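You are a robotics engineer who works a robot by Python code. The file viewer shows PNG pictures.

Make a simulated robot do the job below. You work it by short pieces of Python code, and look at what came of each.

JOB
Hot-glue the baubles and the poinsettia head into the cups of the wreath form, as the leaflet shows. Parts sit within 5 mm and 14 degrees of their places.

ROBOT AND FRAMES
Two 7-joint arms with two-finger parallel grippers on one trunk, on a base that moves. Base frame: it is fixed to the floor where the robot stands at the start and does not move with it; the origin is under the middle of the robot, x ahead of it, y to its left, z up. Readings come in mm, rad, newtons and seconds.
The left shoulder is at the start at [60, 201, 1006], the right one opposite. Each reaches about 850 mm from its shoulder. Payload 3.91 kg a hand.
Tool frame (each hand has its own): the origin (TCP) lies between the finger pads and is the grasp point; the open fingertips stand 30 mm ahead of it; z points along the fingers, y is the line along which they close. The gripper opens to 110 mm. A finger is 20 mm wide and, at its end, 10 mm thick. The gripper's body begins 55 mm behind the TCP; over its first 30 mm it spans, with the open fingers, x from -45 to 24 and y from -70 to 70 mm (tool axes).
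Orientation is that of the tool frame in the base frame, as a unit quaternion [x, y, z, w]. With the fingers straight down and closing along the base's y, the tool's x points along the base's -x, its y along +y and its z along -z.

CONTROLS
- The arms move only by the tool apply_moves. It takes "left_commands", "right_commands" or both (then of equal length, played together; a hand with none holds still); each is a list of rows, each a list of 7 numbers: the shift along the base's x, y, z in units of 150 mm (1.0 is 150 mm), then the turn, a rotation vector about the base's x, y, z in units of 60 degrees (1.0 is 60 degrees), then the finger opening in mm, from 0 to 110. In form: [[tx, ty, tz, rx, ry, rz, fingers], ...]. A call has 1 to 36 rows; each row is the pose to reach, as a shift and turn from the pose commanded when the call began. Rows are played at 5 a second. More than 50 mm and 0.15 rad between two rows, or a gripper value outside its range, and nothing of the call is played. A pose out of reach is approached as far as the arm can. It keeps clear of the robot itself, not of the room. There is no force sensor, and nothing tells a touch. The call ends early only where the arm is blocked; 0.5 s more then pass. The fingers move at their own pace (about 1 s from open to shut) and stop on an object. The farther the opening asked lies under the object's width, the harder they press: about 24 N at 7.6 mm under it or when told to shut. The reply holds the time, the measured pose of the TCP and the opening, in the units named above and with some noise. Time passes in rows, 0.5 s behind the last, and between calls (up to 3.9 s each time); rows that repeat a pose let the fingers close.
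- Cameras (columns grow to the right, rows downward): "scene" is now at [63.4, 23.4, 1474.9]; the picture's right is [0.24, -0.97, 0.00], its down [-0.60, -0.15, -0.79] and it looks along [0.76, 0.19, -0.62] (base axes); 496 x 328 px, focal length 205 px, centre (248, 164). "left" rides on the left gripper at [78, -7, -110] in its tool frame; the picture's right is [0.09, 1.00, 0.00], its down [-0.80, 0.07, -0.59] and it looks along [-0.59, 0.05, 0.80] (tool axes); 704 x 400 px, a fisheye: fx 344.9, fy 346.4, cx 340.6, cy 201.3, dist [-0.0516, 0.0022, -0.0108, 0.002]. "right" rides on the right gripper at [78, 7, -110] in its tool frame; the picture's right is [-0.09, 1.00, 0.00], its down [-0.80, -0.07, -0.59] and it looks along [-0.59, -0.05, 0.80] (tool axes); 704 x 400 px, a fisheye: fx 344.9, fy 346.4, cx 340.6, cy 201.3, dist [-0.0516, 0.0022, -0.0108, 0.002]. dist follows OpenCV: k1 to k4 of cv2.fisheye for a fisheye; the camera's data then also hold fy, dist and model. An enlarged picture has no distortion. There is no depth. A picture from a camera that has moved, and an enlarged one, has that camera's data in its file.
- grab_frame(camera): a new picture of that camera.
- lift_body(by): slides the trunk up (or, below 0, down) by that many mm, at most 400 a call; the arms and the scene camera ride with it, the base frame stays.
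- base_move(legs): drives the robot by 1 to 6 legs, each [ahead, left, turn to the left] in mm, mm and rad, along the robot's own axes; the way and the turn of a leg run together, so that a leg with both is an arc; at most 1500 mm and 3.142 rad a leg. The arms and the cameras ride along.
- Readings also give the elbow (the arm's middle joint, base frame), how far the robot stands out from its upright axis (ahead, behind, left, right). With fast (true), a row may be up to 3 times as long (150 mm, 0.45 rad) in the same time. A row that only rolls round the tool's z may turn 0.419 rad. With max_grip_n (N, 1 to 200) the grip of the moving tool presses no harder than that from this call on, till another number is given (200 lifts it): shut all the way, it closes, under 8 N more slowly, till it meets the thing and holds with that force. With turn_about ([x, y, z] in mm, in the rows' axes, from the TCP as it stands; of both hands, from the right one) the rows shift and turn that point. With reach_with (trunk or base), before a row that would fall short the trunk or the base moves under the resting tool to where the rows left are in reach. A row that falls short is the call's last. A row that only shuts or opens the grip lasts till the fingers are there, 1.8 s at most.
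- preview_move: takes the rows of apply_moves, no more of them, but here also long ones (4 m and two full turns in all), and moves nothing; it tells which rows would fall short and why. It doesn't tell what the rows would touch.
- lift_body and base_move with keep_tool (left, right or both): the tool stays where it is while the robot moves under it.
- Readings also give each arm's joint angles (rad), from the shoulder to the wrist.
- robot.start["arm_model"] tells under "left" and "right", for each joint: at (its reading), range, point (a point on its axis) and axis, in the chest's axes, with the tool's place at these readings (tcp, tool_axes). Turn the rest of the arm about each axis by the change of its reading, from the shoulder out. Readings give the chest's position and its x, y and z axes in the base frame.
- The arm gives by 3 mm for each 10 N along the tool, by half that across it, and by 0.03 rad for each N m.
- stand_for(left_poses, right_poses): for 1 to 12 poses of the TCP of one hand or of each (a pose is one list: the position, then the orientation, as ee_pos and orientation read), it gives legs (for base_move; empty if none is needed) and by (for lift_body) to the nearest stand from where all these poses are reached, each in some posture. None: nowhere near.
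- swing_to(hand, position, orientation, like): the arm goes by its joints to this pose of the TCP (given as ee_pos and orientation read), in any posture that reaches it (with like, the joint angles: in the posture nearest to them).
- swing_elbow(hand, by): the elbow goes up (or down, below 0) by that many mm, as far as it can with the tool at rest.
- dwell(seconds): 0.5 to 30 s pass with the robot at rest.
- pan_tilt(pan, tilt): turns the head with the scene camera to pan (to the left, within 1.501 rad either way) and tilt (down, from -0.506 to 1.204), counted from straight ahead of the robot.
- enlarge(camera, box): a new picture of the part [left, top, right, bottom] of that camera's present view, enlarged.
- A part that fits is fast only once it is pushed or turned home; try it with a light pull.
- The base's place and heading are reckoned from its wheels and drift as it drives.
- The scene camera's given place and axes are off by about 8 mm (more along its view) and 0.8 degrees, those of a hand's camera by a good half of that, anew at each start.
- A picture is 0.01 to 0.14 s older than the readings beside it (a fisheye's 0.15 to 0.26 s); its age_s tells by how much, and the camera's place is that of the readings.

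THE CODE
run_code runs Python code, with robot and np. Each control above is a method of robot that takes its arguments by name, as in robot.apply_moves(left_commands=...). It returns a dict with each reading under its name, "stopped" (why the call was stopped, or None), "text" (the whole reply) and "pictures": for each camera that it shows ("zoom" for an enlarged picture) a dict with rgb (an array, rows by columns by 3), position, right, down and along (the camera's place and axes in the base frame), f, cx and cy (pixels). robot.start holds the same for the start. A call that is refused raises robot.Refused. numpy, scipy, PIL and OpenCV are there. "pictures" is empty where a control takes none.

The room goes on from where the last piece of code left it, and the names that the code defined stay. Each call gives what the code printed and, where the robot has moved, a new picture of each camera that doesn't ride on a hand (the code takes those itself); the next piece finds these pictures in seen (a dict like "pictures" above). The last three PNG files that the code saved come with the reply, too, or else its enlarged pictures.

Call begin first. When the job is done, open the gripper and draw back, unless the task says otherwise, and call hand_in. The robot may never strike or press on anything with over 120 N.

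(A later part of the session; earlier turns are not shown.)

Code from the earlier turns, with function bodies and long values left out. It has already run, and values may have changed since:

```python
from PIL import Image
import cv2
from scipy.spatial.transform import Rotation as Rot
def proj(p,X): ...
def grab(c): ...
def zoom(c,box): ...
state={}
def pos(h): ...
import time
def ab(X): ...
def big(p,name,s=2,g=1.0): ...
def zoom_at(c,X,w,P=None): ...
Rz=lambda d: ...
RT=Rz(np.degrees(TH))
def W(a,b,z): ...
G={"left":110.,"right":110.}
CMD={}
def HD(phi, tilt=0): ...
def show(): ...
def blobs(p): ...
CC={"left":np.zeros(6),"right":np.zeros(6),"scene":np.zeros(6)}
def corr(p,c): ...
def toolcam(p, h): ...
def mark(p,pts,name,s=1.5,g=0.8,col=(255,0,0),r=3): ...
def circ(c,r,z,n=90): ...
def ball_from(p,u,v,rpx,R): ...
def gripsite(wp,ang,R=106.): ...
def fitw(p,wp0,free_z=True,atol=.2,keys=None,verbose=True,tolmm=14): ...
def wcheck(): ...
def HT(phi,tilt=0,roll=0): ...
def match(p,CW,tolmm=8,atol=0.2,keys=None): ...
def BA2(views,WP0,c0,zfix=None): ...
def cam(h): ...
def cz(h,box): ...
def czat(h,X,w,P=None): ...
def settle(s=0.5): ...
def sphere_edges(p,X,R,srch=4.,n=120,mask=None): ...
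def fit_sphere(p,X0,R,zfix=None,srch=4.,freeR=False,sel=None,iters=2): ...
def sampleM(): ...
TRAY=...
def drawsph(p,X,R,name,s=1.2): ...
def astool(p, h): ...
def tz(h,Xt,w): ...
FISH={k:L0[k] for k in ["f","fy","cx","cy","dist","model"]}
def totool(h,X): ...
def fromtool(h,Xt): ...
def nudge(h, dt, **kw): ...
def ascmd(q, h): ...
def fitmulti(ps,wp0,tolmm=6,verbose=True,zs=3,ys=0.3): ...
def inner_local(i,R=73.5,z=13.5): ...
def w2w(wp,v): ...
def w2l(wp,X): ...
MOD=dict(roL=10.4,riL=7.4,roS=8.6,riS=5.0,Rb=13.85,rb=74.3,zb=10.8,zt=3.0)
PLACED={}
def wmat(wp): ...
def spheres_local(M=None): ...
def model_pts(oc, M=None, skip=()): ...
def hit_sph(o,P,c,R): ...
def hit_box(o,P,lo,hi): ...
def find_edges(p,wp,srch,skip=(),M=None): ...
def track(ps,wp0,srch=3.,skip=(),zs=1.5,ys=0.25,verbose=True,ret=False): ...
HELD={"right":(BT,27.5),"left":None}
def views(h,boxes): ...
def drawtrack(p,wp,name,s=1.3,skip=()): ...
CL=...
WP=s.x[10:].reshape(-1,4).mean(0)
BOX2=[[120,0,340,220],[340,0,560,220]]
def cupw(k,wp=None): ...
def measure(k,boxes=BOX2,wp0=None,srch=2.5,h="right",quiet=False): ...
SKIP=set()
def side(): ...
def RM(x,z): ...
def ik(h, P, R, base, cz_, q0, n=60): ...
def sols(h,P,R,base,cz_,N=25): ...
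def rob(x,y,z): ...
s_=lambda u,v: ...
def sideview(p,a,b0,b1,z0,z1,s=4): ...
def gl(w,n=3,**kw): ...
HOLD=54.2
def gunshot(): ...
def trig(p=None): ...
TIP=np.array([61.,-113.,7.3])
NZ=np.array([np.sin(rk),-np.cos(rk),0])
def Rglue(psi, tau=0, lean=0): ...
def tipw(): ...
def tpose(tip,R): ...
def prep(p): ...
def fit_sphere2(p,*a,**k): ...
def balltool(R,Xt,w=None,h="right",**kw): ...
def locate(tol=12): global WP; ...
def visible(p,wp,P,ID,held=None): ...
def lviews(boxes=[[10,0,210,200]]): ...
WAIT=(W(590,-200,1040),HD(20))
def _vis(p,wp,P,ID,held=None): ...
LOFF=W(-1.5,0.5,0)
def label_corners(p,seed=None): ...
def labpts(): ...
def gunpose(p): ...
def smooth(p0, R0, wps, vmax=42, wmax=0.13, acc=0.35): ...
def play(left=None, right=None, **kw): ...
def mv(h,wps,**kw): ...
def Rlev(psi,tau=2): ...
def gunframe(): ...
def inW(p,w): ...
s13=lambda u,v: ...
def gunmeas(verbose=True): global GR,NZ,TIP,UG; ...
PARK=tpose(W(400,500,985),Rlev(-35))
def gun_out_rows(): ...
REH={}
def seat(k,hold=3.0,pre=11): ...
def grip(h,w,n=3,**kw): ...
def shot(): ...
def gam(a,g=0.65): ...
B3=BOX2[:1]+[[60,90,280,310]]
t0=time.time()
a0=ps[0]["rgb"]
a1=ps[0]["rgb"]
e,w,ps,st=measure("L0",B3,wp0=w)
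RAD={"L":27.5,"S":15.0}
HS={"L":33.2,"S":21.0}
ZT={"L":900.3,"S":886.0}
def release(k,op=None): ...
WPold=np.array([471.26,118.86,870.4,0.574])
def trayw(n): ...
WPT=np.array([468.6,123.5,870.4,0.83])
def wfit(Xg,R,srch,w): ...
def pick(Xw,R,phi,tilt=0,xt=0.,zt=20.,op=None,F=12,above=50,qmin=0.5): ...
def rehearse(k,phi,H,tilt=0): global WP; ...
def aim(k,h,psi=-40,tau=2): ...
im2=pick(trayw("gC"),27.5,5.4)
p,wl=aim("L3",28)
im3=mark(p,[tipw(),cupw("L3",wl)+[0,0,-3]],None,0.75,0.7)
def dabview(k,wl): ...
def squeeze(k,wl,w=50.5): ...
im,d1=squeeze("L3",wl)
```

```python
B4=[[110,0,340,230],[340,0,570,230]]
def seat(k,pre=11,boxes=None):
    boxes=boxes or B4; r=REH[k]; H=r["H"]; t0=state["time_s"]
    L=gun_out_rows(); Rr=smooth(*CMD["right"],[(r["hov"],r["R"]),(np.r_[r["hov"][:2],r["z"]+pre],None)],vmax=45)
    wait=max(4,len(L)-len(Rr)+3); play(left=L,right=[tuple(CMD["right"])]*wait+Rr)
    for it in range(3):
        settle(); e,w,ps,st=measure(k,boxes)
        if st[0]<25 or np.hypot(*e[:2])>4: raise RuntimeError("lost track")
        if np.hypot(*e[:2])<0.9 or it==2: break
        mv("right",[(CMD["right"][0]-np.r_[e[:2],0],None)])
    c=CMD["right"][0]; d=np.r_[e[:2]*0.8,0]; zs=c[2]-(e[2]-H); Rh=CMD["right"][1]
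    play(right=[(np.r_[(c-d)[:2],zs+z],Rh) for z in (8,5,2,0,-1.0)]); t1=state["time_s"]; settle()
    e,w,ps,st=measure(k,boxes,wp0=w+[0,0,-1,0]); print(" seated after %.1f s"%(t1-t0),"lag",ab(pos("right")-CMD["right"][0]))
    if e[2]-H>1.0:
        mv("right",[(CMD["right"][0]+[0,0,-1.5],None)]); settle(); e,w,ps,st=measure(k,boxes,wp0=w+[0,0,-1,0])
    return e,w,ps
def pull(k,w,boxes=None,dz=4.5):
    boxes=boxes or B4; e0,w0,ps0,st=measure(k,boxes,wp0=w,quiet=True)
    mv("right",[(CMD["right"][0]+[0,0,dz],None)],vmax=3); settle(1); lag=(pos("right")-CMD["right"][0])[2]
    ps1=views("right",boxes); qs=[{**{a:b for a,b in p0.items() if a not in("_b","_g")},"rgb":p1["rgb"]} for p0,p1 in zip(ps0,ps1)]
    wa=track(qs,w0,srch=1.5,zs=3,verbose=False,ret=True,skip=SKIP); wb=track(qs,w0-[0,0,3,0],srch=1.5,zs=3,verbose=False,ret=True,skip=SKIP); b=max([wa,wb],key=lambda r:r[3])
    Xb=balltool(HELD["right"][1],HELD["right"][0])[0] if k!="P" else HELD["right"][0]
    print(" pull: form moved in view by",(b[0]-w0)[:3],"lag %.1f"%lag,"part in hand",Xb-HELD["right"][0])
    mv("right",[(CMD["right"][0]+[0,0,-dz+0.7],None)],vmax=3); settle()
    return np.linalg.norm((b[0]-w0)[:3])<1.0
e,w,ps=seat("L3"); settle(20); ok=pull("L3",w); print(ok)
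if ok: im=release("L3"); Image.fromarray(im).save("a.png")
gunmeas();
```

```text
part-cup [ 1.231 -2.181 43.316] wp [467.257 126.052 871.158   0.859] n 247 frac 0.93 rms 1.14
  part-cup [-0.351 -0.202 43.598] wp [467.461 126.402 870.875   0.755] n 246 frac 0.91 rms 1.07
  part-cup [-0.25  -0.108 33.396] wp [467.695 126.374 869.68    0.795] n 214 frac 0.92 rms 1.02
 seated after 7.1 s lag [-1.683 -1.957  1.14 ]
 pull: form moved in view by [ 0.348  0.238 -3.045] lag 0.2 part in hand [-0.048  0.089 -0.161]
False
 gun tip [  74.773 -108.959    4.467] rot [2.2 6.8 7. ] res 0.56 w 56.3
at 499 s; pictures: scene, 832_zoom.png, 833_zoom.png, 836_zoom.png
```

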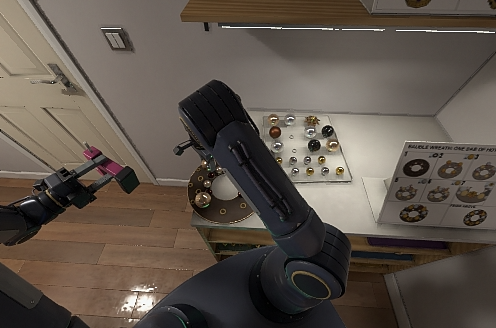

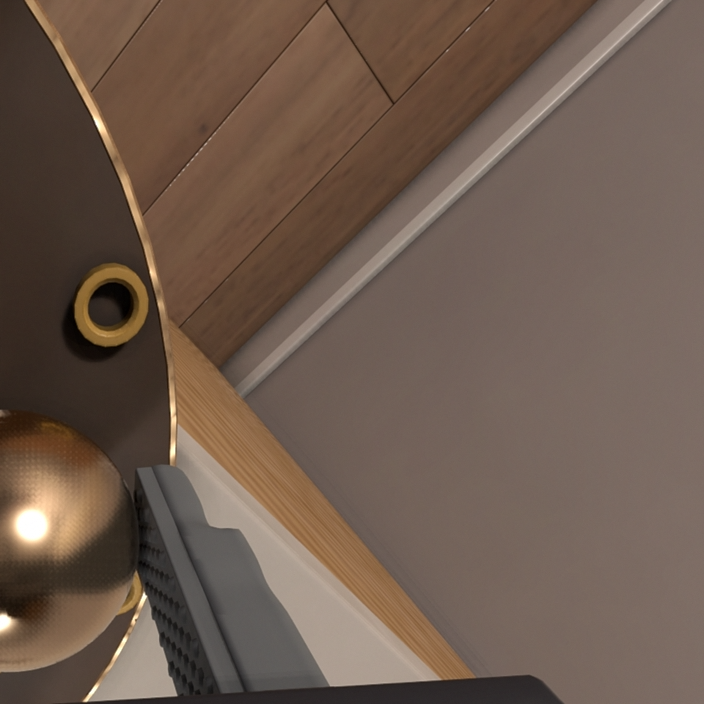

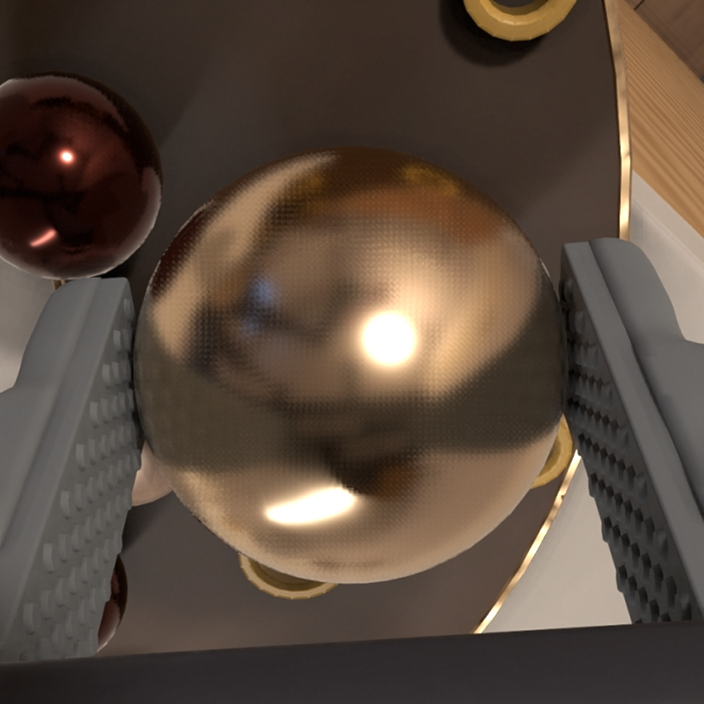

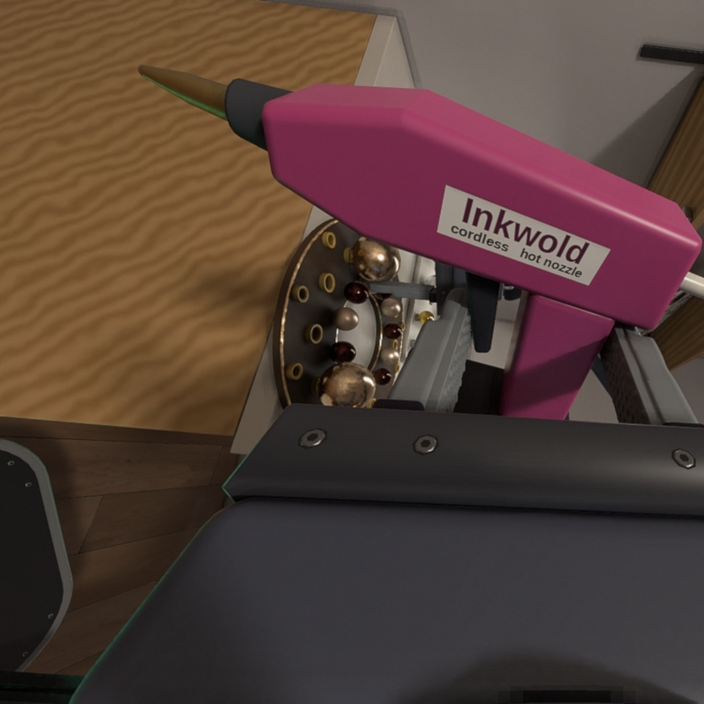

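```python
e,w,ps,st=measure("L3",B4,wp0=w); print(ab(pos("right")-CMD["right"][0]))
mv("right",[(CMD["right"][0]+[0,0,-3],None)],vmax=3); settle(2); print(ab(pos("right")-CMD["right"][0]))
mv("right",[(CMD["right"][0]+[0,0,1.7],None)],vmax=3); settle(30); e,w,ps,st=measure("L3",B4,wp0=w+[0,0,-1,0]); print(ab(pos("right")-CMD["right"][0]))
ok=pull("L3",w,dz=5); print(ok)
```

```text
part-cup [-0.474 -0.194 33.566] wp [467.976 126.455 870.21    0.823] n 216 frac 0.93 rms 1.06
[-1.41 -0.09  1.04]
LAG right [-1.563  0.039  3.94 ]
[-1.218 -1.564  3.94 ]
  part-cup [-0.645  0.073 33.49 ] wp [468.194 126.141 868.986   0.837] n 215 frac 0.92 rms 1.03
[-1.142 -1.629  2.24 ]
 pull: form moved in view by [-0.386  0.311 -3.163] lag -0.5 part in hand [-0.026  0.102 -0.286]
False
at 536 s; pictures: scene, 850_zoom.png, 851_zoom.png, 852_zoom.png
```

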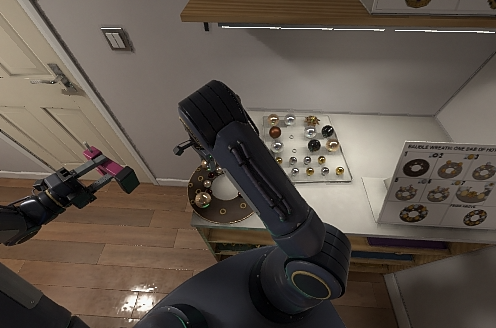

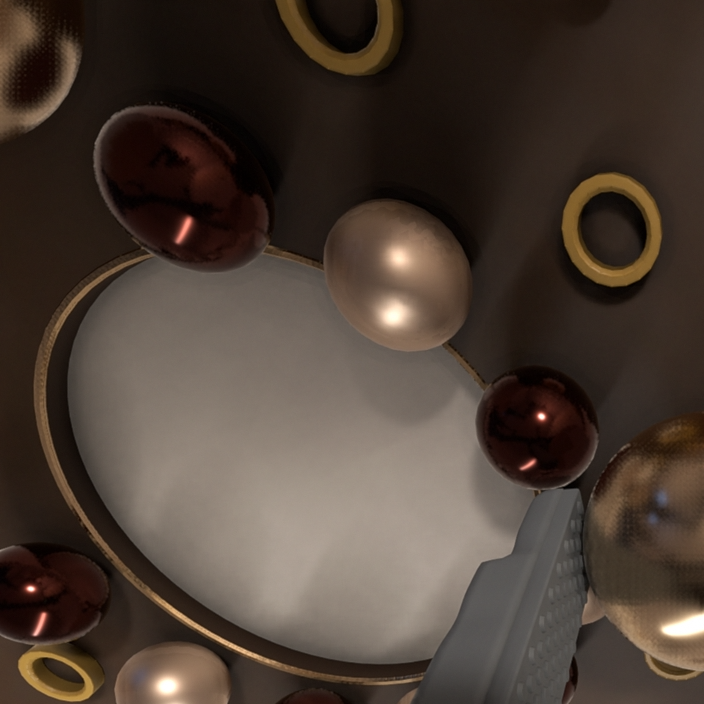

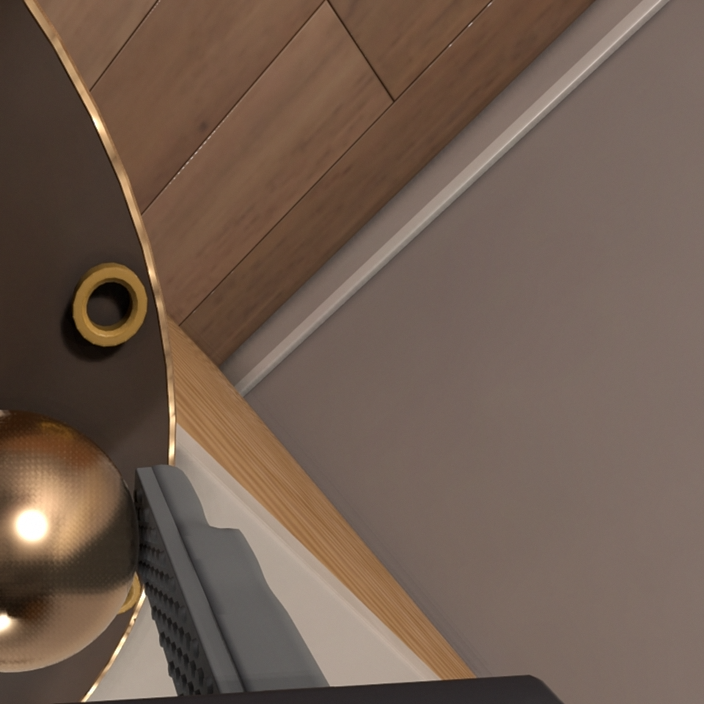

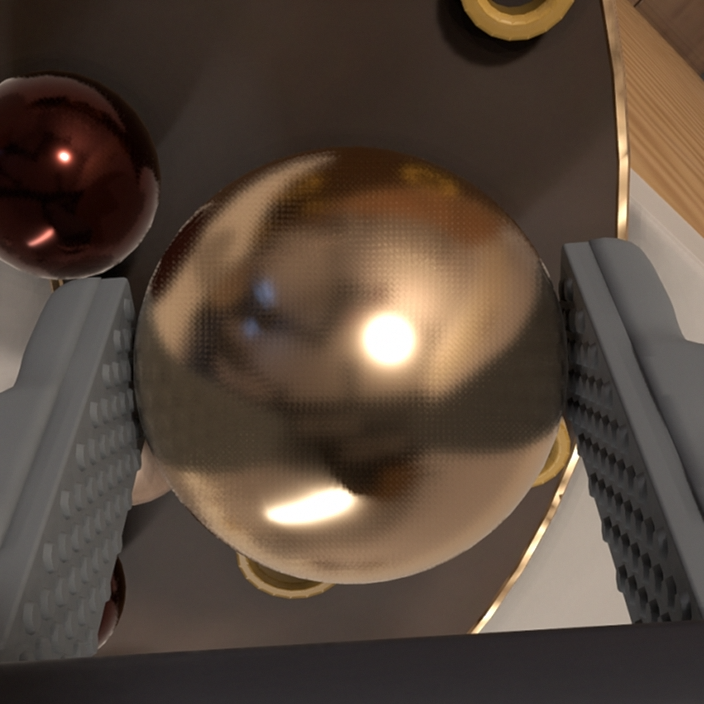

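```python
c=CMD["right"][0]; mv("right",[(c+[0,0,10],None)],vmax=4); mv("right",[(np.r_[c[:2],1010],None)]); 
mv("right",[(CMD["right"][0]+CMD["right"][1].apply([-45,0,0])+[0,0,-15],None)]); settle()
P=cam("right"); Z=czat("right",cupw("L3"),67,P); big(Z,"a.png",1.2,0.65)
Pl=cam("left"); print(proj(Pl,CMD["right"][0]+[0,0,-50])); big(czat("left",CMD["right"][0]+[0,0,-45],67,Pl),"b.png",1,0.6)
big(czat("right",W(438,-133,860),67,P),"c.png",1,0.9)
```

```text
[235.471  99.742]
at 540 s; pictures: scene, a.png, b.png, c.png
```

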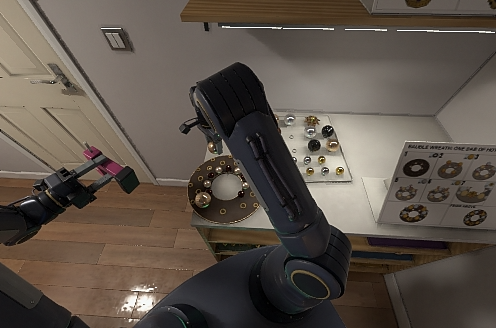

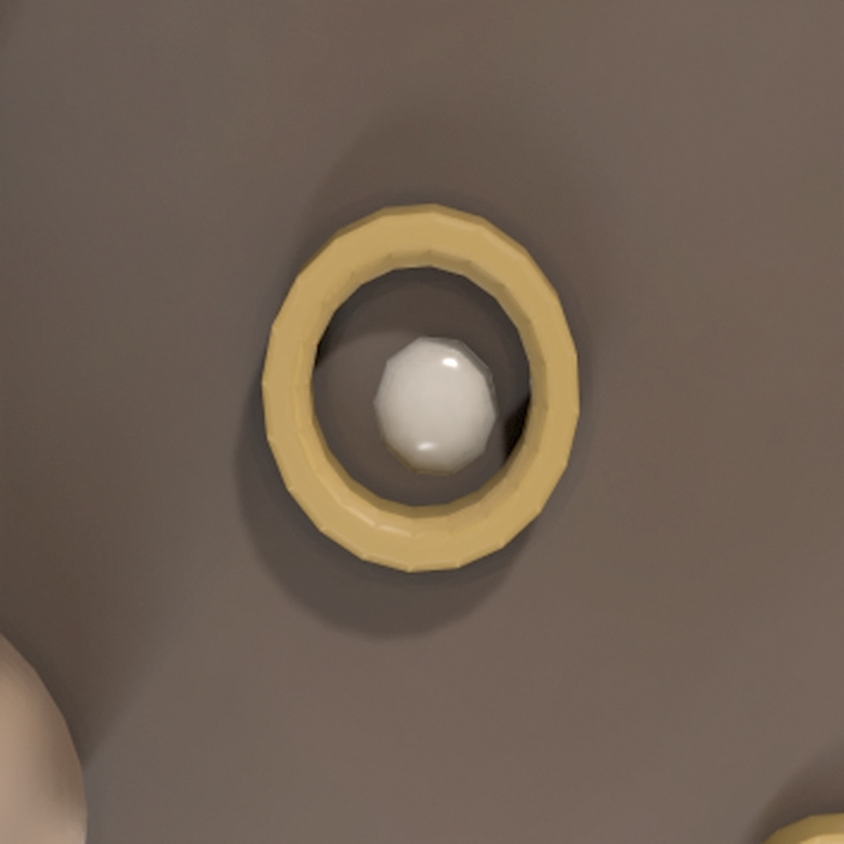

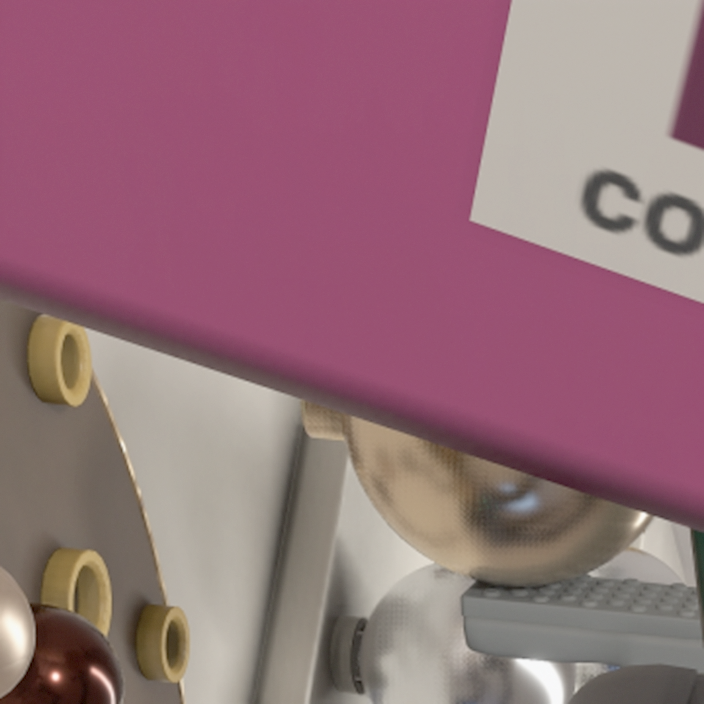

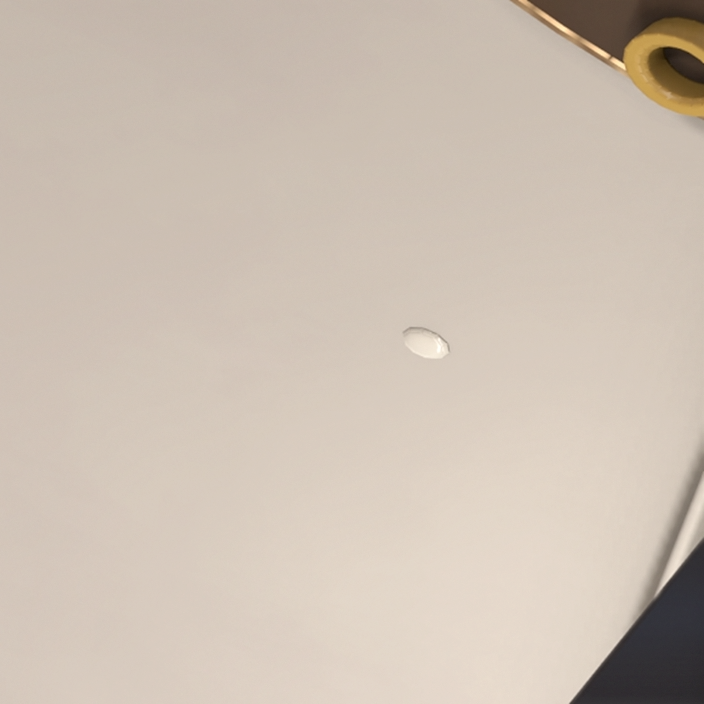

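```python
def boxpts(lo,hi,d=7):
    ax=[np.linspace(l,h,max(2,int(np.ceil((h-l)/d))+1)) for l,h in zip(lo,hi)]; P=np.stack(np.meshgrid(*ax,indexing="ij"),-1).reshape(-1,3)
    on=np.any(np.isclose(P,lo)|np.isclose(P,hi),axis=1); return P[on]
def gunlocal():
    P=[]; t=np.linspace(0,6.283,12,endpoint=False)
    for n,r in [(-4,2),(-10,3.3),(-15,3.8),(-20,6.8),(-26,7.6),(-31,8.2)]: P.append(np.stack([np.full(12,n),r*np.cos(t),r*np.sin(t)],-1))
    for n in np.arange(-31,-100,-5.):
        f=min(1,(-31-n)/31); P.append(boxpts([n-.01,-10.5-9*f,-13-2.5*f],[n,10.5+9*f,13+2.5*f],4))
    P.append(boxpts([-162,-19.5,-15.5],[-100,19.5,15.5],12)); P.append(boxpts([-168,-126,-24],[-72,-98,24])); P.append(np.array([[-205.,0,0]]))
    return np.vstack(P)
GL=gunlocal()
def handpts(gw,d=8):
    g=gw/2; t=np.linspace(0,6.283,20,endpoint=False)
    P=[boxpts([-45,-72,-135],[24,72,-55],d),boxpts([60,-25,-140],[105,25,-92],12)]
    for s in (1,-1):
        for z0,z1,th in [(6,30,10.5),(-55,6,19)]:
            ys=sorted([s*g,s*(g+th)]); P.append(boxpts([-10,ys[0],z0],[10,ys[1],z1],3 if d<8 else 6))
    for z in range(-140,-270,-15): P.append(np.stack([56*np.cos(t),56*np.sin(t),np.full(20,z)],-1))
    return np.vstack(P)
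HLp=handpts(56)
def gunpts(): return np.vstack([GL@GR.T+TIP,HLp])
ONTRAY=set(TRAY)-{"gA","gC"}
def obstacles(extra=()):
    S=[(w2w(WP,c),abs(R)) for c,R in spheres_local()]+[(trayw(n),27.5 if len(n)==2 else 15) for n in ONTRAY]+[(cupw(k)+[0,0,HS[k[0]]],RAD[k[0]]) for k in extra]
    return np.array([s[0] for s in S]),np.array([s[1] for s in S])
def clear(P,obs):
    P=P[P[:,2]<965]
    if len(P)==0: return 99
    return min((np.linalg.norm(P[:,None]-obs[0][None],axis=2)-obs[1]).min(),P[:,2].min()-873.5)
def Rlev(psi,tau=2,lean=0): return RT*Rz(psi)*Rot.from_euler("y",tau,degrees=True)*Rot.from_euler("x",-lean,degrees=True)*RT.inv()*RM([0,1,0],[1,0,0])
def plan_gun(k,h,extra=(),need=6.):
    obs=obstacles(extra); Pg=gunpts(); tg=cupw(k)+[0,0,h]; out=[]
    for psi in (-40,-30,-50,-20,-60):
        for tau in (0,3,6,9,12):
            for lean in (0,4,8,12,16):
                P_,R_=tpose(tg,Rlev(psi,tau,lean)); c=clear(R_.apply(Pg)+P_,obs)
                out.append((min(c,need)*10-tau*0.8-lean*0.3-abs(psi+40)*0.15,psi,tau,lean,round(c,1)))
    return max(out)[1:]
gunmeas(); print([RT.inv().apply(Rlev(0,0,l).apply(NZ)) for l in (0,10)])
order=["L3","L6","L9","L1","L4","L7","L5","L2","L8","S0","S2","S4","S6","S8","S1","S3","S5","S7","P"]
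t0=time.time()
for i,k in enumerate(order): print(k,plan_gun(k,11,[x for x in order[:i]]))
print(time.time()-t0)
```

```text
gun tip [  74.816 -108.928    4.719] rot [2.1 6.7 7. ] res 0.59 w 56.3
[array([-0.062,  0.281, -0.958]), array([-0.062,  0.11 , -0.992])]
L3 (-40, 0, 12, np.float64(10.5))
L6 (-40, 0, 0, np.float64(11.1))
L9 (-40, 0, 0, np.float64(11.1))
L1 (-40, 0, 4, np.float64(8.9))
L4 (-30, 0, 12, np.float64(11.6))
L7 (-20, 0, 0, np.float64(11.1))
L5 (-40, 0, 8, np.float64(7.0))
L2 (-50, 0, 12, np.float64(8.0))
L8 (-40, 0, 0, np.float64(11.1))
S0 (-20, 0, 12, np.float64(4.5))
S2 (-20, 0, 16, np.float64(3.4))
S4 (-40, 0, 16, np.float64(7.0))
S6 (-20, 0, 0, np.float64(7.8))
S8 (-40, 0, 0, np.float64(11.0))
S1 (-50, 0, 12, np.float64(4.5))
S3 (-20, 0, 16, np.float64(7.2))
S5 (-20, 3, 12, np.float64(6.0))
S7 (-40, 0, 0, np.float64(8.2))
P (-40, 0, 0, np.float64(11.1))
21.057738304138184
at 540 s; pictures: 866_zoom.png
```

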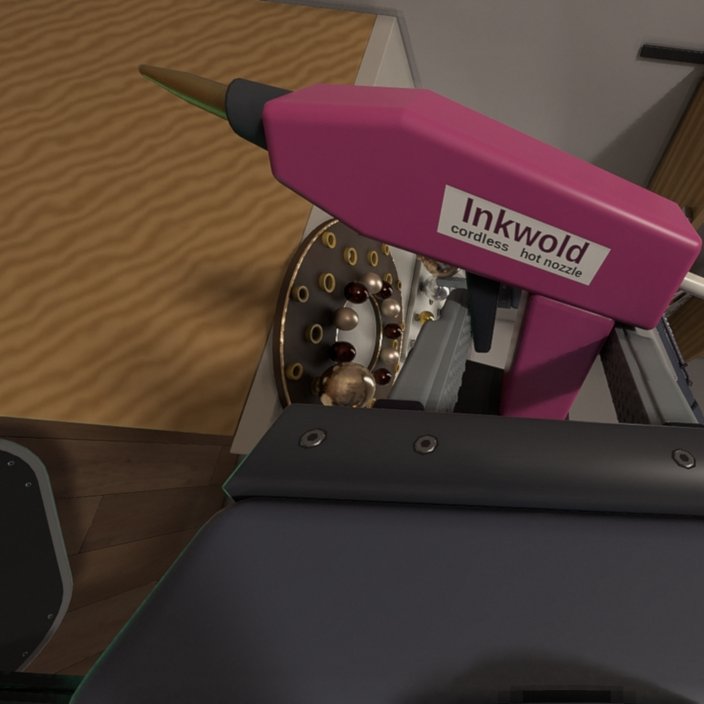

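```python
from scipy.spatial import cKDTree
def handclear(L,Rr):
    n=max(len(L),len(Rr)); L=L+[L[-1]]*(n-len(L)); Rr=Rr+[Rr[-1]]*(n-len(Rr)); A=gunpts()[::3]; B=np.vstack([handpts(60,14),boxpts([-28,-28,-8],[28,28,58],14)]); T=cKDTree(A)
    return min(T.query(l[1].inv().apply(r[1].apply(B)+r[0]-l[0]))[0].min() for l,r in zip(L,Rr))
GUNP={}
def rehearse(k,phi,H,tilt=0,h=11):
    global WP
    Rh=HD(phi,tilt); X0,R=HELD["right"]; tcp=cupw(k)+[0,0,H]-Rh.apply(X0)
    mv("right",[(np.r_[CMD["right"][0][:2],max(CMD["right"][0][2],1010)],None),(np.r_[tcp[:2],1010],Rh)]); settle()
    if k!="P":
        X,q,Zt=balltool(R,X0); print(" in hand",X,round(q,2))
        if q>0.6: HELD["right"]=(X,R)
    e,w,ps,st=measure(k,srch=4); WP=w.copy(); WP[2]=870.3
    hov=CMD["right"][0]-np.r_[e[:2],0]; REH[k]=dict(hov=hov,R=Rh,z=CMD["right"][0][2]-(e[2]-H),H=H)
    GUNP[k]=plan_gun(k,h); print(" gun plan",GUNP[k]); a=np.radians(GUNP[k][0])
    mv("right",[(hov+W(215*np.cos(a),215*np.sin(a),0),None)])
def aim(k,h=11,off=(0,0)):
    psi,tau,lean,_=GUNP[k]; R=Rlev(psi,tau,lean); off=W(off[0],off[1],0); tg=cupw(k)+LOFF+off
    rows=smooth(*CMD["left"],[tpose(np.r_[tipw()[:2],max(955,tipw()[2])],CMD["left"][1]),tpose(np.r_[tg[:2],955],R),tpose(tg+[0,0,h+28],R)],wmax=0.08,acc=0.25)
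    c=handclear(rows,[tuple(CMD["right"])]); assert c>25,c
    play(left=rows); settle(); gunmeas(); hs=[h+28,h+4,h,h,h,h]
    for it in range(6):
        ps=lviews([[20,0,190,170]]); wl,obs,fr,n,rms=track(ps,np.r_[WP[:3]+ab(LOFF),WP[3]-0.25],srch=4,zs=2,ret=True,verbose=False,skip=SKIP)
        e=CMD["left"][0]+ps[0]["Rm"].apply(TIP)-cupw(k,wl)-off; print(" tip-cup",ab(e),"wl",wl,n,round(fr,2),round(rms,2))
        if n<30 or np.hypot(*e[:2])>9: drawtrack(ps[0],wl,"err.png"); raise RuntimeError("aim lost")
        if np.hypot(*e[:2])<0.9 and abs(e[2]-h)<2: break
        mv("left",[(CMD["left"][0]-e+[0,0,h],None)],vmax=12); settle()
    return ps[0],wl
def gun_out_rows():
    c=CMD["left"]; up=c[0]+[0,0,max(0,952-tipw()[2])]
    return [(p,r,HOLD) for p,r in smooth(*c,[(up,None),PARK],vmax=44,wmax=0.08,acc=0.34)]
def glue_seat(k,wl,boxes=None,pre=11,press=3.0,sq=43):
    boxes=boxes or B4; r=REH[k]; H=r["H"]
    L=gun_out_rows(); Rr=[tuple(CMD["right"])]*3+smooth(*CMD["right"],[(r["hov"],r["R"]),(np.r_[r["hov"][:2],r["z"]+pre],None)],vmax=47,acc=0.4)
    L=L[:len(Rr)] if False else L
    c=handclear([l[:2] for l in L],Rr); print(" rows",len(L),len(Rr),"hand clearance %.0f"%c); assert c>25
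    P=lviews([None])[0]; u,v=proj(P,cupw(k,wl)); l,t=int(np.clip(u-32,0,640)),int(np.clip(v-35,0,330)); box=[l,t,l+70,t+70]; d0=zoom("left",box)["rgb"]
    t0=state["time_s"]; w1=grip("left",sq,2); t1=state["time_s"]; d1=zoom("left",box)["rgb"]
    Image.fromarray(np.hstack([gam(d0),gam(d1)])).resize((1056,528)).save("dab.png")
    play(left=L,right=Rr)
    for it in range(3):
        settle(); e,w,ps,st=measure(k,boxes)
        if st[0]<25 or np.hypot(*e[:2])>5: raise RuntimeError("lost track")
        if np.hypot(*e[:2])<1.6 or it==2: break
        mv("right",[(CMD["right"][0]-np.r_[e[:2],0],None)])
    c=CMD["right"][0]; d=np.r_[e[:2]*0.9,0]; zs=c[2]-(e[2]-H); Rh=CMD["right"][1]
    play(right=[(np.r_[(c-d)[:2],zs+z],Rh) for z in (8.5,5,1,-press)]); t2=state["time_s"]; settle()
    e,w,ps,st=measure(k,boxes,wp0=np.r_[w[:2],w[2]-press,w[3]]); print(" squeeze w",w1,"%.1f s; seated %.1f s after its end"%(t1-t0,t2-t1),"lag",ab(pos("right")-CMD["right"][0]),"gun w",state["left_grip_width"])
    return e,w
def finish(k,w,wait=60,press=3.0,boxes=None):
    settle(4); mv("right",[(CMD["right"][0]+[0,0,press-1.5],None)]); w=w+[0,0,press-1.5,0]
    while wait>0: settle(min(30,wait)); wait-=30
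    ok=pull(k,w,boxes,dz=5); print(" BONDED" if ok else " NOT BONDED"); return ok
rehearse("L3",-43.5,HS["L"]); p,wl=aim("L3"); mark(p,[tipw(),cupw("L3",wl)+[0,0,-3]],"a.png",0.9,0.7)
e,w=glue_seat("L3",wl); ok=finish("L3",w)
```

```text
in hand [-0.466 -0.075 20.416] 0.95
  part-cup [  0.138  -2.186 118.746] wp [468.521 125.976 870.839   0.901] n 457 frac 0.93 rms 1.20
 gun plan (-40, 0, 12, np.float64(10.6))
 gun tip [  75.581 -108.614    5.063] rot [2.1 6.4 7.4] res 0.58 w 56.3
 tip-cup [ 1.344  2.926 39.135] wl [466.714 124.211 870.469   0.81 ] 241 0.89 1.3
 tip-cup [ 0.092  0.02  11.011] wl [466.449 124.16  870.405   0.615] 147 0.89 1.3
 rows 11 11 hand clearance 77
  part-cup [ 0.578 -0.609 44.245] wp [467.911 126.593 870.793   0.921] n 246 frac 0.91 rms 1.10
LAG right [-0.831 -0.363  4.291]
  part-cup [ 0.379  0.295 33.768] wp [467.584 126.279 867.226   0.869] n 214 frac 0.93 rms 1.08
 squeeze w 51.9 1.1 s; seated 4.9 s after its end lag [-0.831 -0.363  4.291] gun w 55.9
 pull: form moved in view by [ 0.448  0.122 -3.461] lag -0.0 part in hand [ 0.006  0.065 -0.157]
 NOT BONDED
at 623 s; pictures: scene, a.png, dab.png
```

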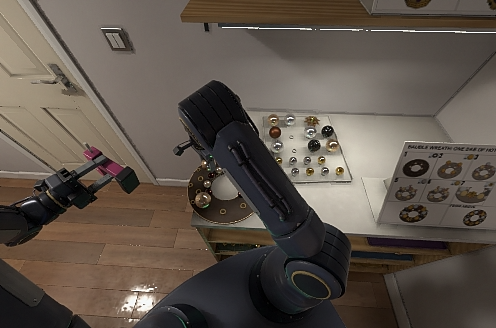

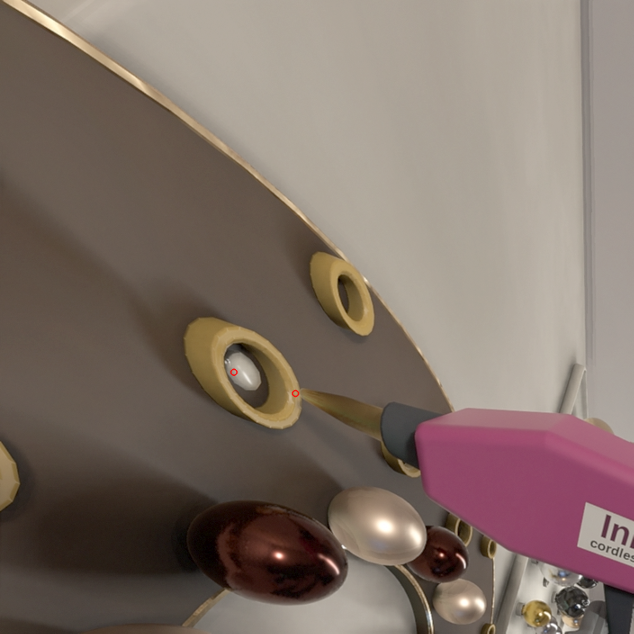

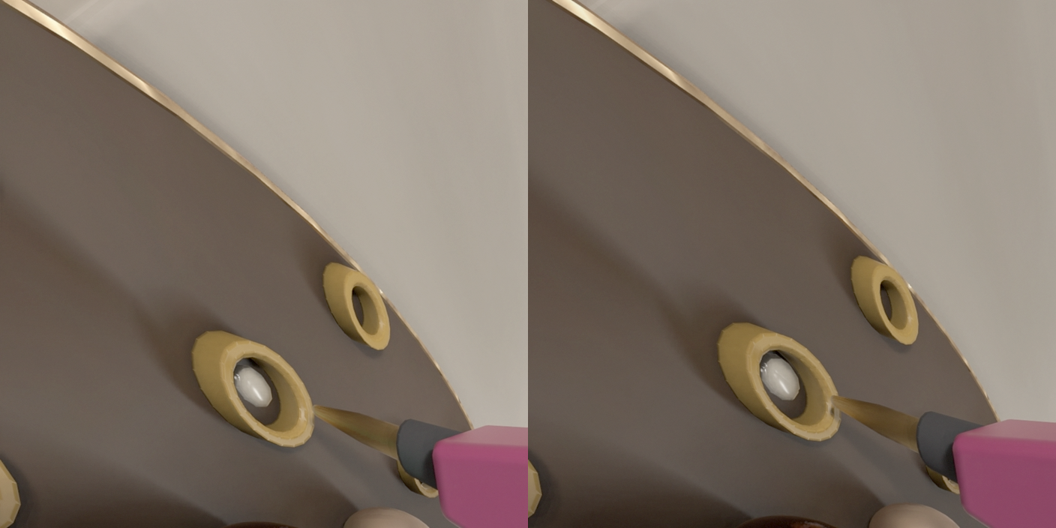

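```python
Zold=Z
c=CMD["right"][0]; mv("right",[(c+[0,0,10],None)],vmax=4); mv("right",[(np.r_[c[:2],1010],None)]); 
mv("right",[(CMD["right"][0]+CMD["right"][1].apply([-45,0,0])+[0,0,-15],None)]); settle()
P=cam("right"); Z=czat("right",cupw("L3"),67,P)
Image.fromarray(np.hstack([gam(Zold["rgb"]),gam(Z["rgb"])])).save("a.png"); big(P,"b.png",1.5,0.7)
S=grab("scene"); big(zoom_at("scene",W(470,250,860),200,S),"c.png",2,0.7)
```

```text
at 628 s; pictures: scene, a.png, b.png, c.png
```

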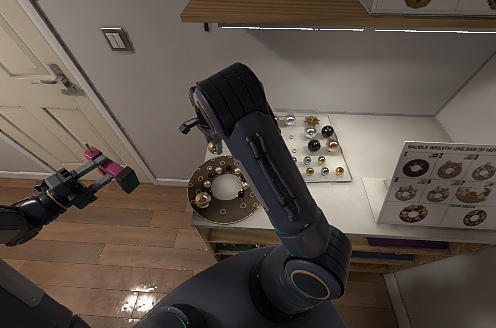

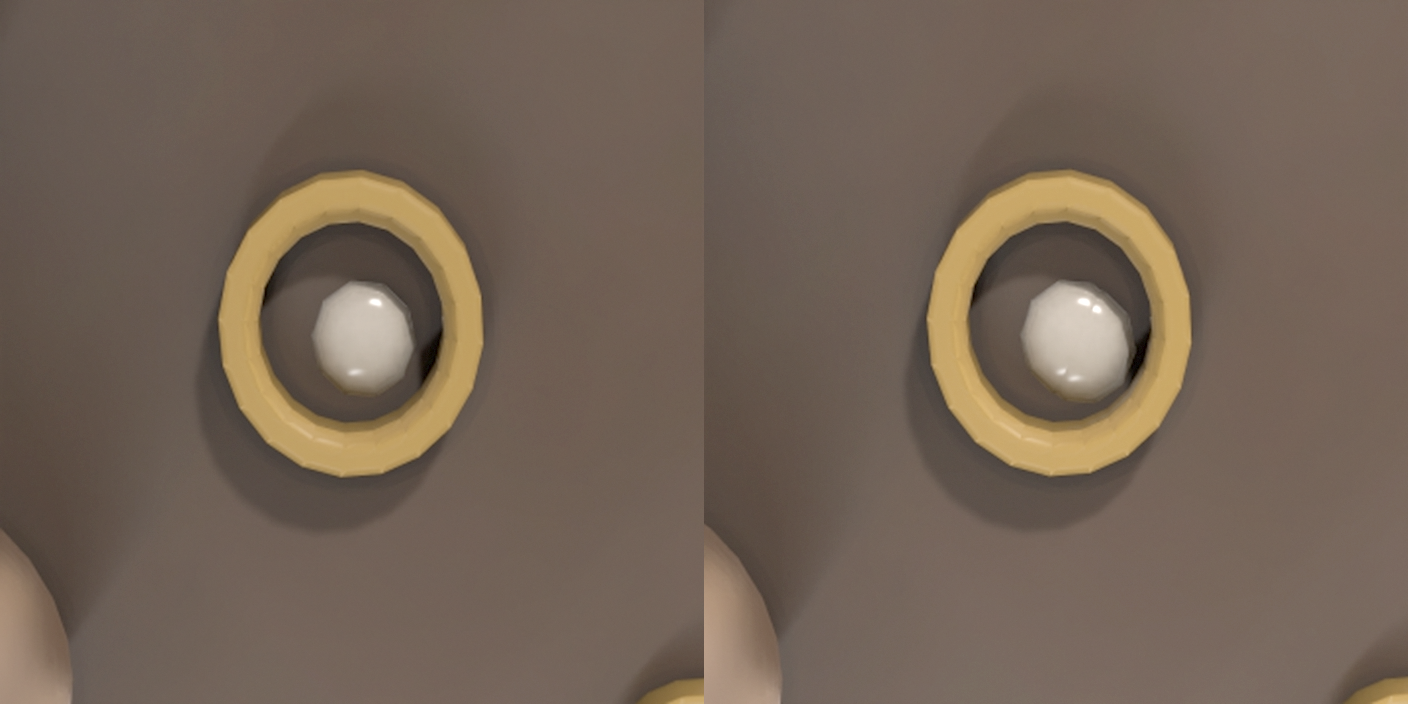

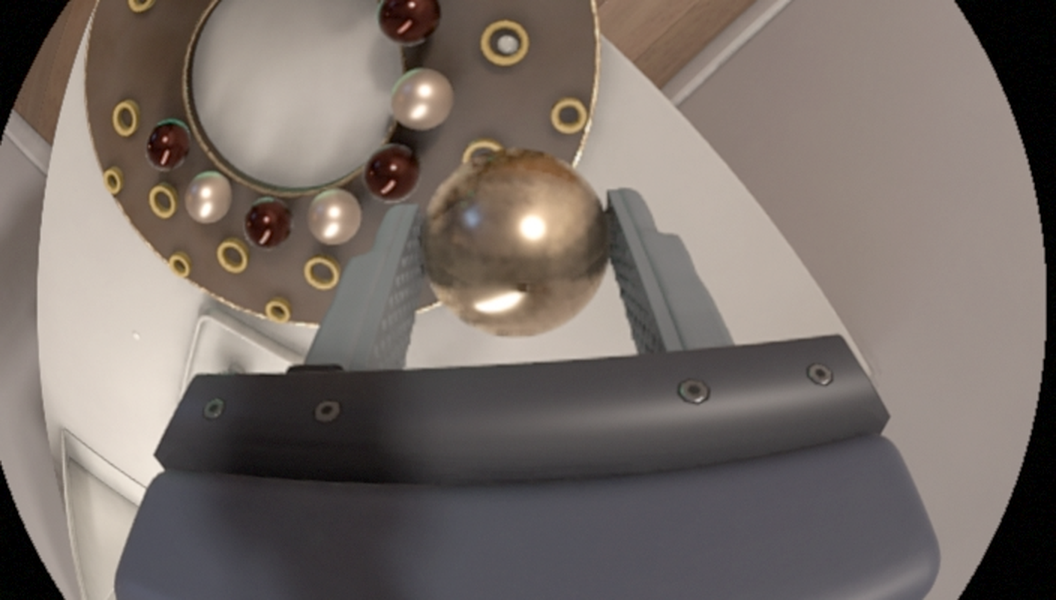

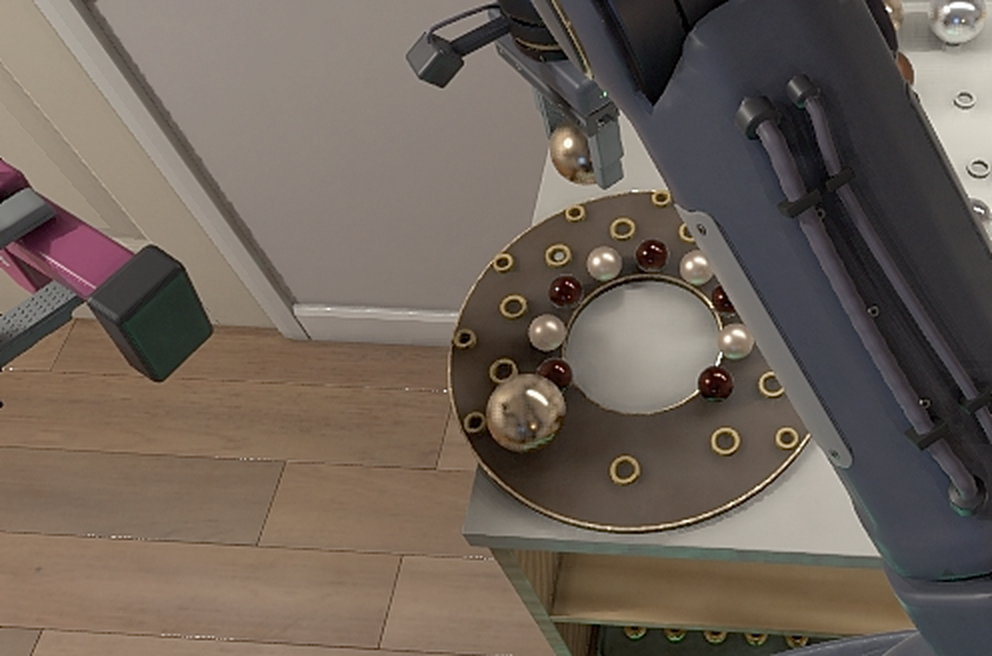

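```python
def shift(a,b,box):
    l,t,r,bb=box; A=cv2.cvtColor(a[t:bb,l:r],cv2.COLOR_RGB2GRAY).astype(np.float32); B=cv2.cvtColor(b[t:bb,l:r],cv2.COLOR_RGB2GRAY).astype(np.float32)
    M=np.eye(2,3,dtype=np.float32); cc,M=cv2.findTransformECC(A,B,M,cv2.MOTION_TRANSLATION); return M[:,2],round(cc,3)
for box in [(440,40,610,220),(0,80,130,290),(0,550,80,690),(440,480,600,700),(100,215,330,300)]: print(box,shift(a0,a1,box))
print(state["time_s"])
```

```text
(440, 40, 610, 220) (array([0.096, 0.194], dtype=float32), 0.999)
(0, 80, 130, 290) (array([0.309, 0.246], dtype=float32), 0.996)
(0, 550, 80, 690) (array([0.333, 0.042], dtype=float32), 0.998)
(440, 480, 600, 700) (array([ 0.05 , -0.008], dtype=float32), 0.999)
(100, 215, 330, 300) (array([0.234, 0.163], dtype=float32), 0.998)
627.5
at 628 s; pictures: none, as the robot has not moved
```

```python
def pull(k,w,boxes=None,dz=4.0):
    boxes=boxes or B4; X0,R=HELD["right"]
    # unload, weaken the grip, then lift: a bonded part lets the pads slide over it
    mv("right",[(CMD["right"][0]+[0,0,1.2],None)],vmax=3); grip("right",G["right"],3,max_grip_n=1.2); settle(1)
    e0,w0,ps0,st=measure(k,boxes,wp0=w+[0,0,1,0],quiet=True); Xa,qa,Za=balltool(R,X0)
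    mv("right",[(CMD["right"][0]+[0,0,dz],None)],vmax=2); settle(1); lag=(pos("right")-CMD["right"][0])[2]
    ps1=views("right",boxes); qs=[{**{a:b for a,b in p0.items() if a not in("_b","_g")},"rgb":p1["rgb"]} for p0,p1 in zip(ps0,ps1)]
    b=max([track(qs,w0-[0,0,z,0],srch=1.5,zs=3,verbose=False,ret=True,skip=SKIP) for z in (0,2,4)],key=lambda r:r[3]); dform=(b[0]-w0)[2]
    Zb=tz("right",X0,190 if R>20 else 118)[0]; Rh=ps0[0]["Rm"]; down=Rh.inv().apply([0,0,-1.])
    Xb,_,qb=max([fit_sphere2(Zb,Xa+down*z,R,freeR=True,srch=2.5) for z in (0,4)],key=lambda r:r[2])
    o=Za["position"]; ang=lambda X:np.arctan2(o[0]-X[0],X[2]-o[2]); zz=np.linspace(-2,8,101); slide=zz[np.argmin([abs(ang(Xa+down*z)-ang(Xb)) for z in zz])]
    print(" pull: hand rose %.1f over form, part slid %.1f in pads (fit %s, q %.2f %.2f) lag %.1f"%(-dform,slide,(Xb-Xa).round(1),qa,qb,lag))
    Image.fromarray(np.hstack([gam(Za["rgb"]),gam(Zb["rgb"])])).resize((1056,528)).save("pull.png")
    ok=-dform>2 and slide>-dform*0.65
    if not ok: mv("right",[(CMD["right"][0]+[0,0,-dz],None)],vmax=3); grip("right",G["right"],3,max_grip_n=12)
    return ok
def finish(k,w,wait=40,press=3.0,boxes=None):
    settle(4); mv("right",[(CMD["right"][0]+[0,0,press-1.2],None)]); w=w+[0,0,press-1.2,0]
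    while wait>0: settle(min(30,wait)); wait-=30
    ok=pull(k,w,boxes); print(" BONDED" if ok else " NOT BONDED"); return ok
rehearse("L3",-43.5,HS["L"]); p,wl=aim("L3",off=(-1,-1))
e,w=glue_seat("L3",wl); ok=finish("L3",w)
```

```text
in hand [-0.42  -0.064 20.263] 0.95
  part-cup [  0.205  -0.467 119.39 ] wp [468.363 126.405 870.348   0.953] n 457 frac 0.92 rms 1.14
 gun plan (-40, 0, 12, np.float64(10.3))
 gun tip [  77.44  -107.817    5.697] rot [2.  6.2 8.1] res 0.61 w 56.1
 tip-cup [ 2.018  3.217 39.714] wl [466.419 125.098 870.026   0.681] 251 0.89 1.24
 tip-cup [-0.218  0.759 11.208] wl [466.566 124.38  869.807   0.701] 158 0.9 1.23
 rows 11 11 hand clearance 77
  part-cup [ 0.611 -0.304 43.352] wp [467.762 126.715 871.195   0.948] n 240 frac 0.90 rms 1.03
  part-cup [-0.006  0.571 33.679] wp [467.735 126.125 867.717   0.904] n 215 frac 0.93 rms 1.09
 squeeze w 51.8 1.0 s; seated 4.9 s after its end lag [-1.008 -0.067  3.142] gun w 56.3
 pull: hand rose 3.7 over form, part slid 0.0 in pads (fit [ 0.  0. -0.], q 0.93 0.93) lag 0.1
 NOT BONDED
at 695 s; pictures: scene, dab.png, pull.png
```

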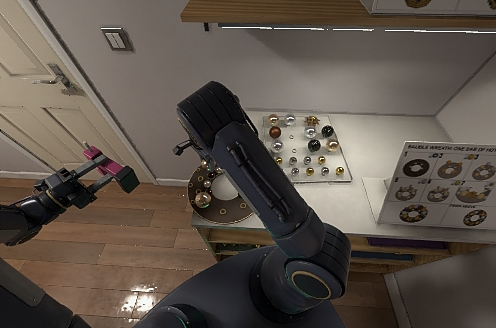

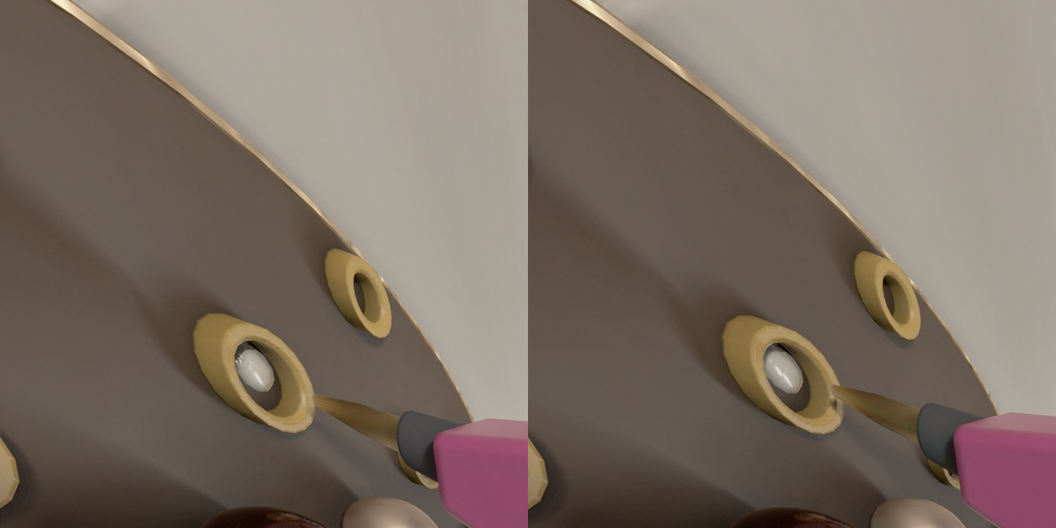

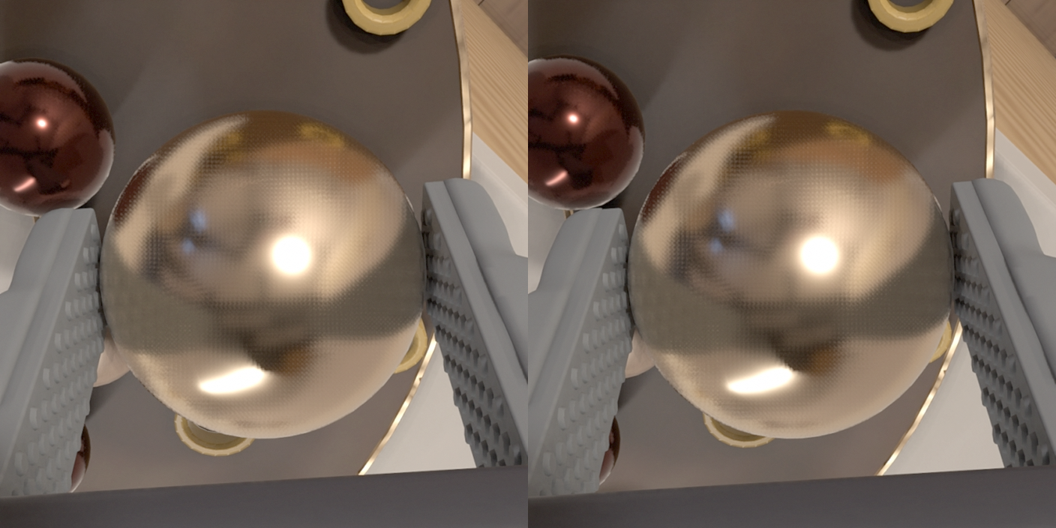

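```python
im=release("L3")
def test(k,phi,tilt=0,xt=0,zt=21,F=1.2):
    """grip a seated bauble very lightly and lift 4 mm; True if the pads slide over it"""
    R=RAD[k[0]]; Xw=w2w(WP,PLACED[k][0]); Rh=HD(phi,tilt); want=np.array([xt,0,zt]); HELD["right"]=None; keep=PLACED[k]; PLACED[k]=(keep[0],-R)
    top=Xw-Rh.apply(want); rows=smooth(*CMD["right"],[(np.r_[CMD["right"][0][:2],max(1010,CMD["right"][0][2])],None),(np.r_[top[:2],1010],Rh),(top+[0,0,45],None)])
    play(right=[(p,r,2*R+7) for p,r in rows]); settle()
    for dz in (12,0,0):
        w=track(views("right",B4),WP,srch=3,verbose=False,skip=SKIP); top=w2w(w,keep[0])-Rh.apply(want); mv("right",[(top+[0,0,dz],None)],vmax=15); settle()
    grip("right",2*R-10,5,max_grip_n=F); settle(1.5); HELD["right"]=(want,R); w=track(views("right",B4),w,srch=3,verbose=False,skip=SKIP); print(state["right_grip_width"])
    ok=pull(k,w-[0,0,1,0]); PLACED[k]=keep
    grip("right",2*R+7,3,max_grip_n=12); HELD["right"]=None; c=CMD["right"][0]; mv("right",[(c+[0,0,35],None)],vmax=14); mv("right",[(np.r_[c[:2],1010],None)])
    return ok
print(test("L0",49.5)); gunmeas();
```

```text
track [467.833 126.406 870.803   1.004] n 524/568 rms 1.08
 placed L3 free [ 0.141  0.499 34.985] at seat z [ 0.562  0.034 33.2  ] 0.87
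55.6
 pull: hand rose 4.4 over form, part slid 0.0 in pads (fit [ 0.  -0.  -0.1], q 0.90 0.83) lag -0.0
False
 gun tip [  76.249 -108.979    5.445] rot [2.2 6.2 6.8] res 0.59 w 56.3
at 720 s; pictures: scene, pull.png
```

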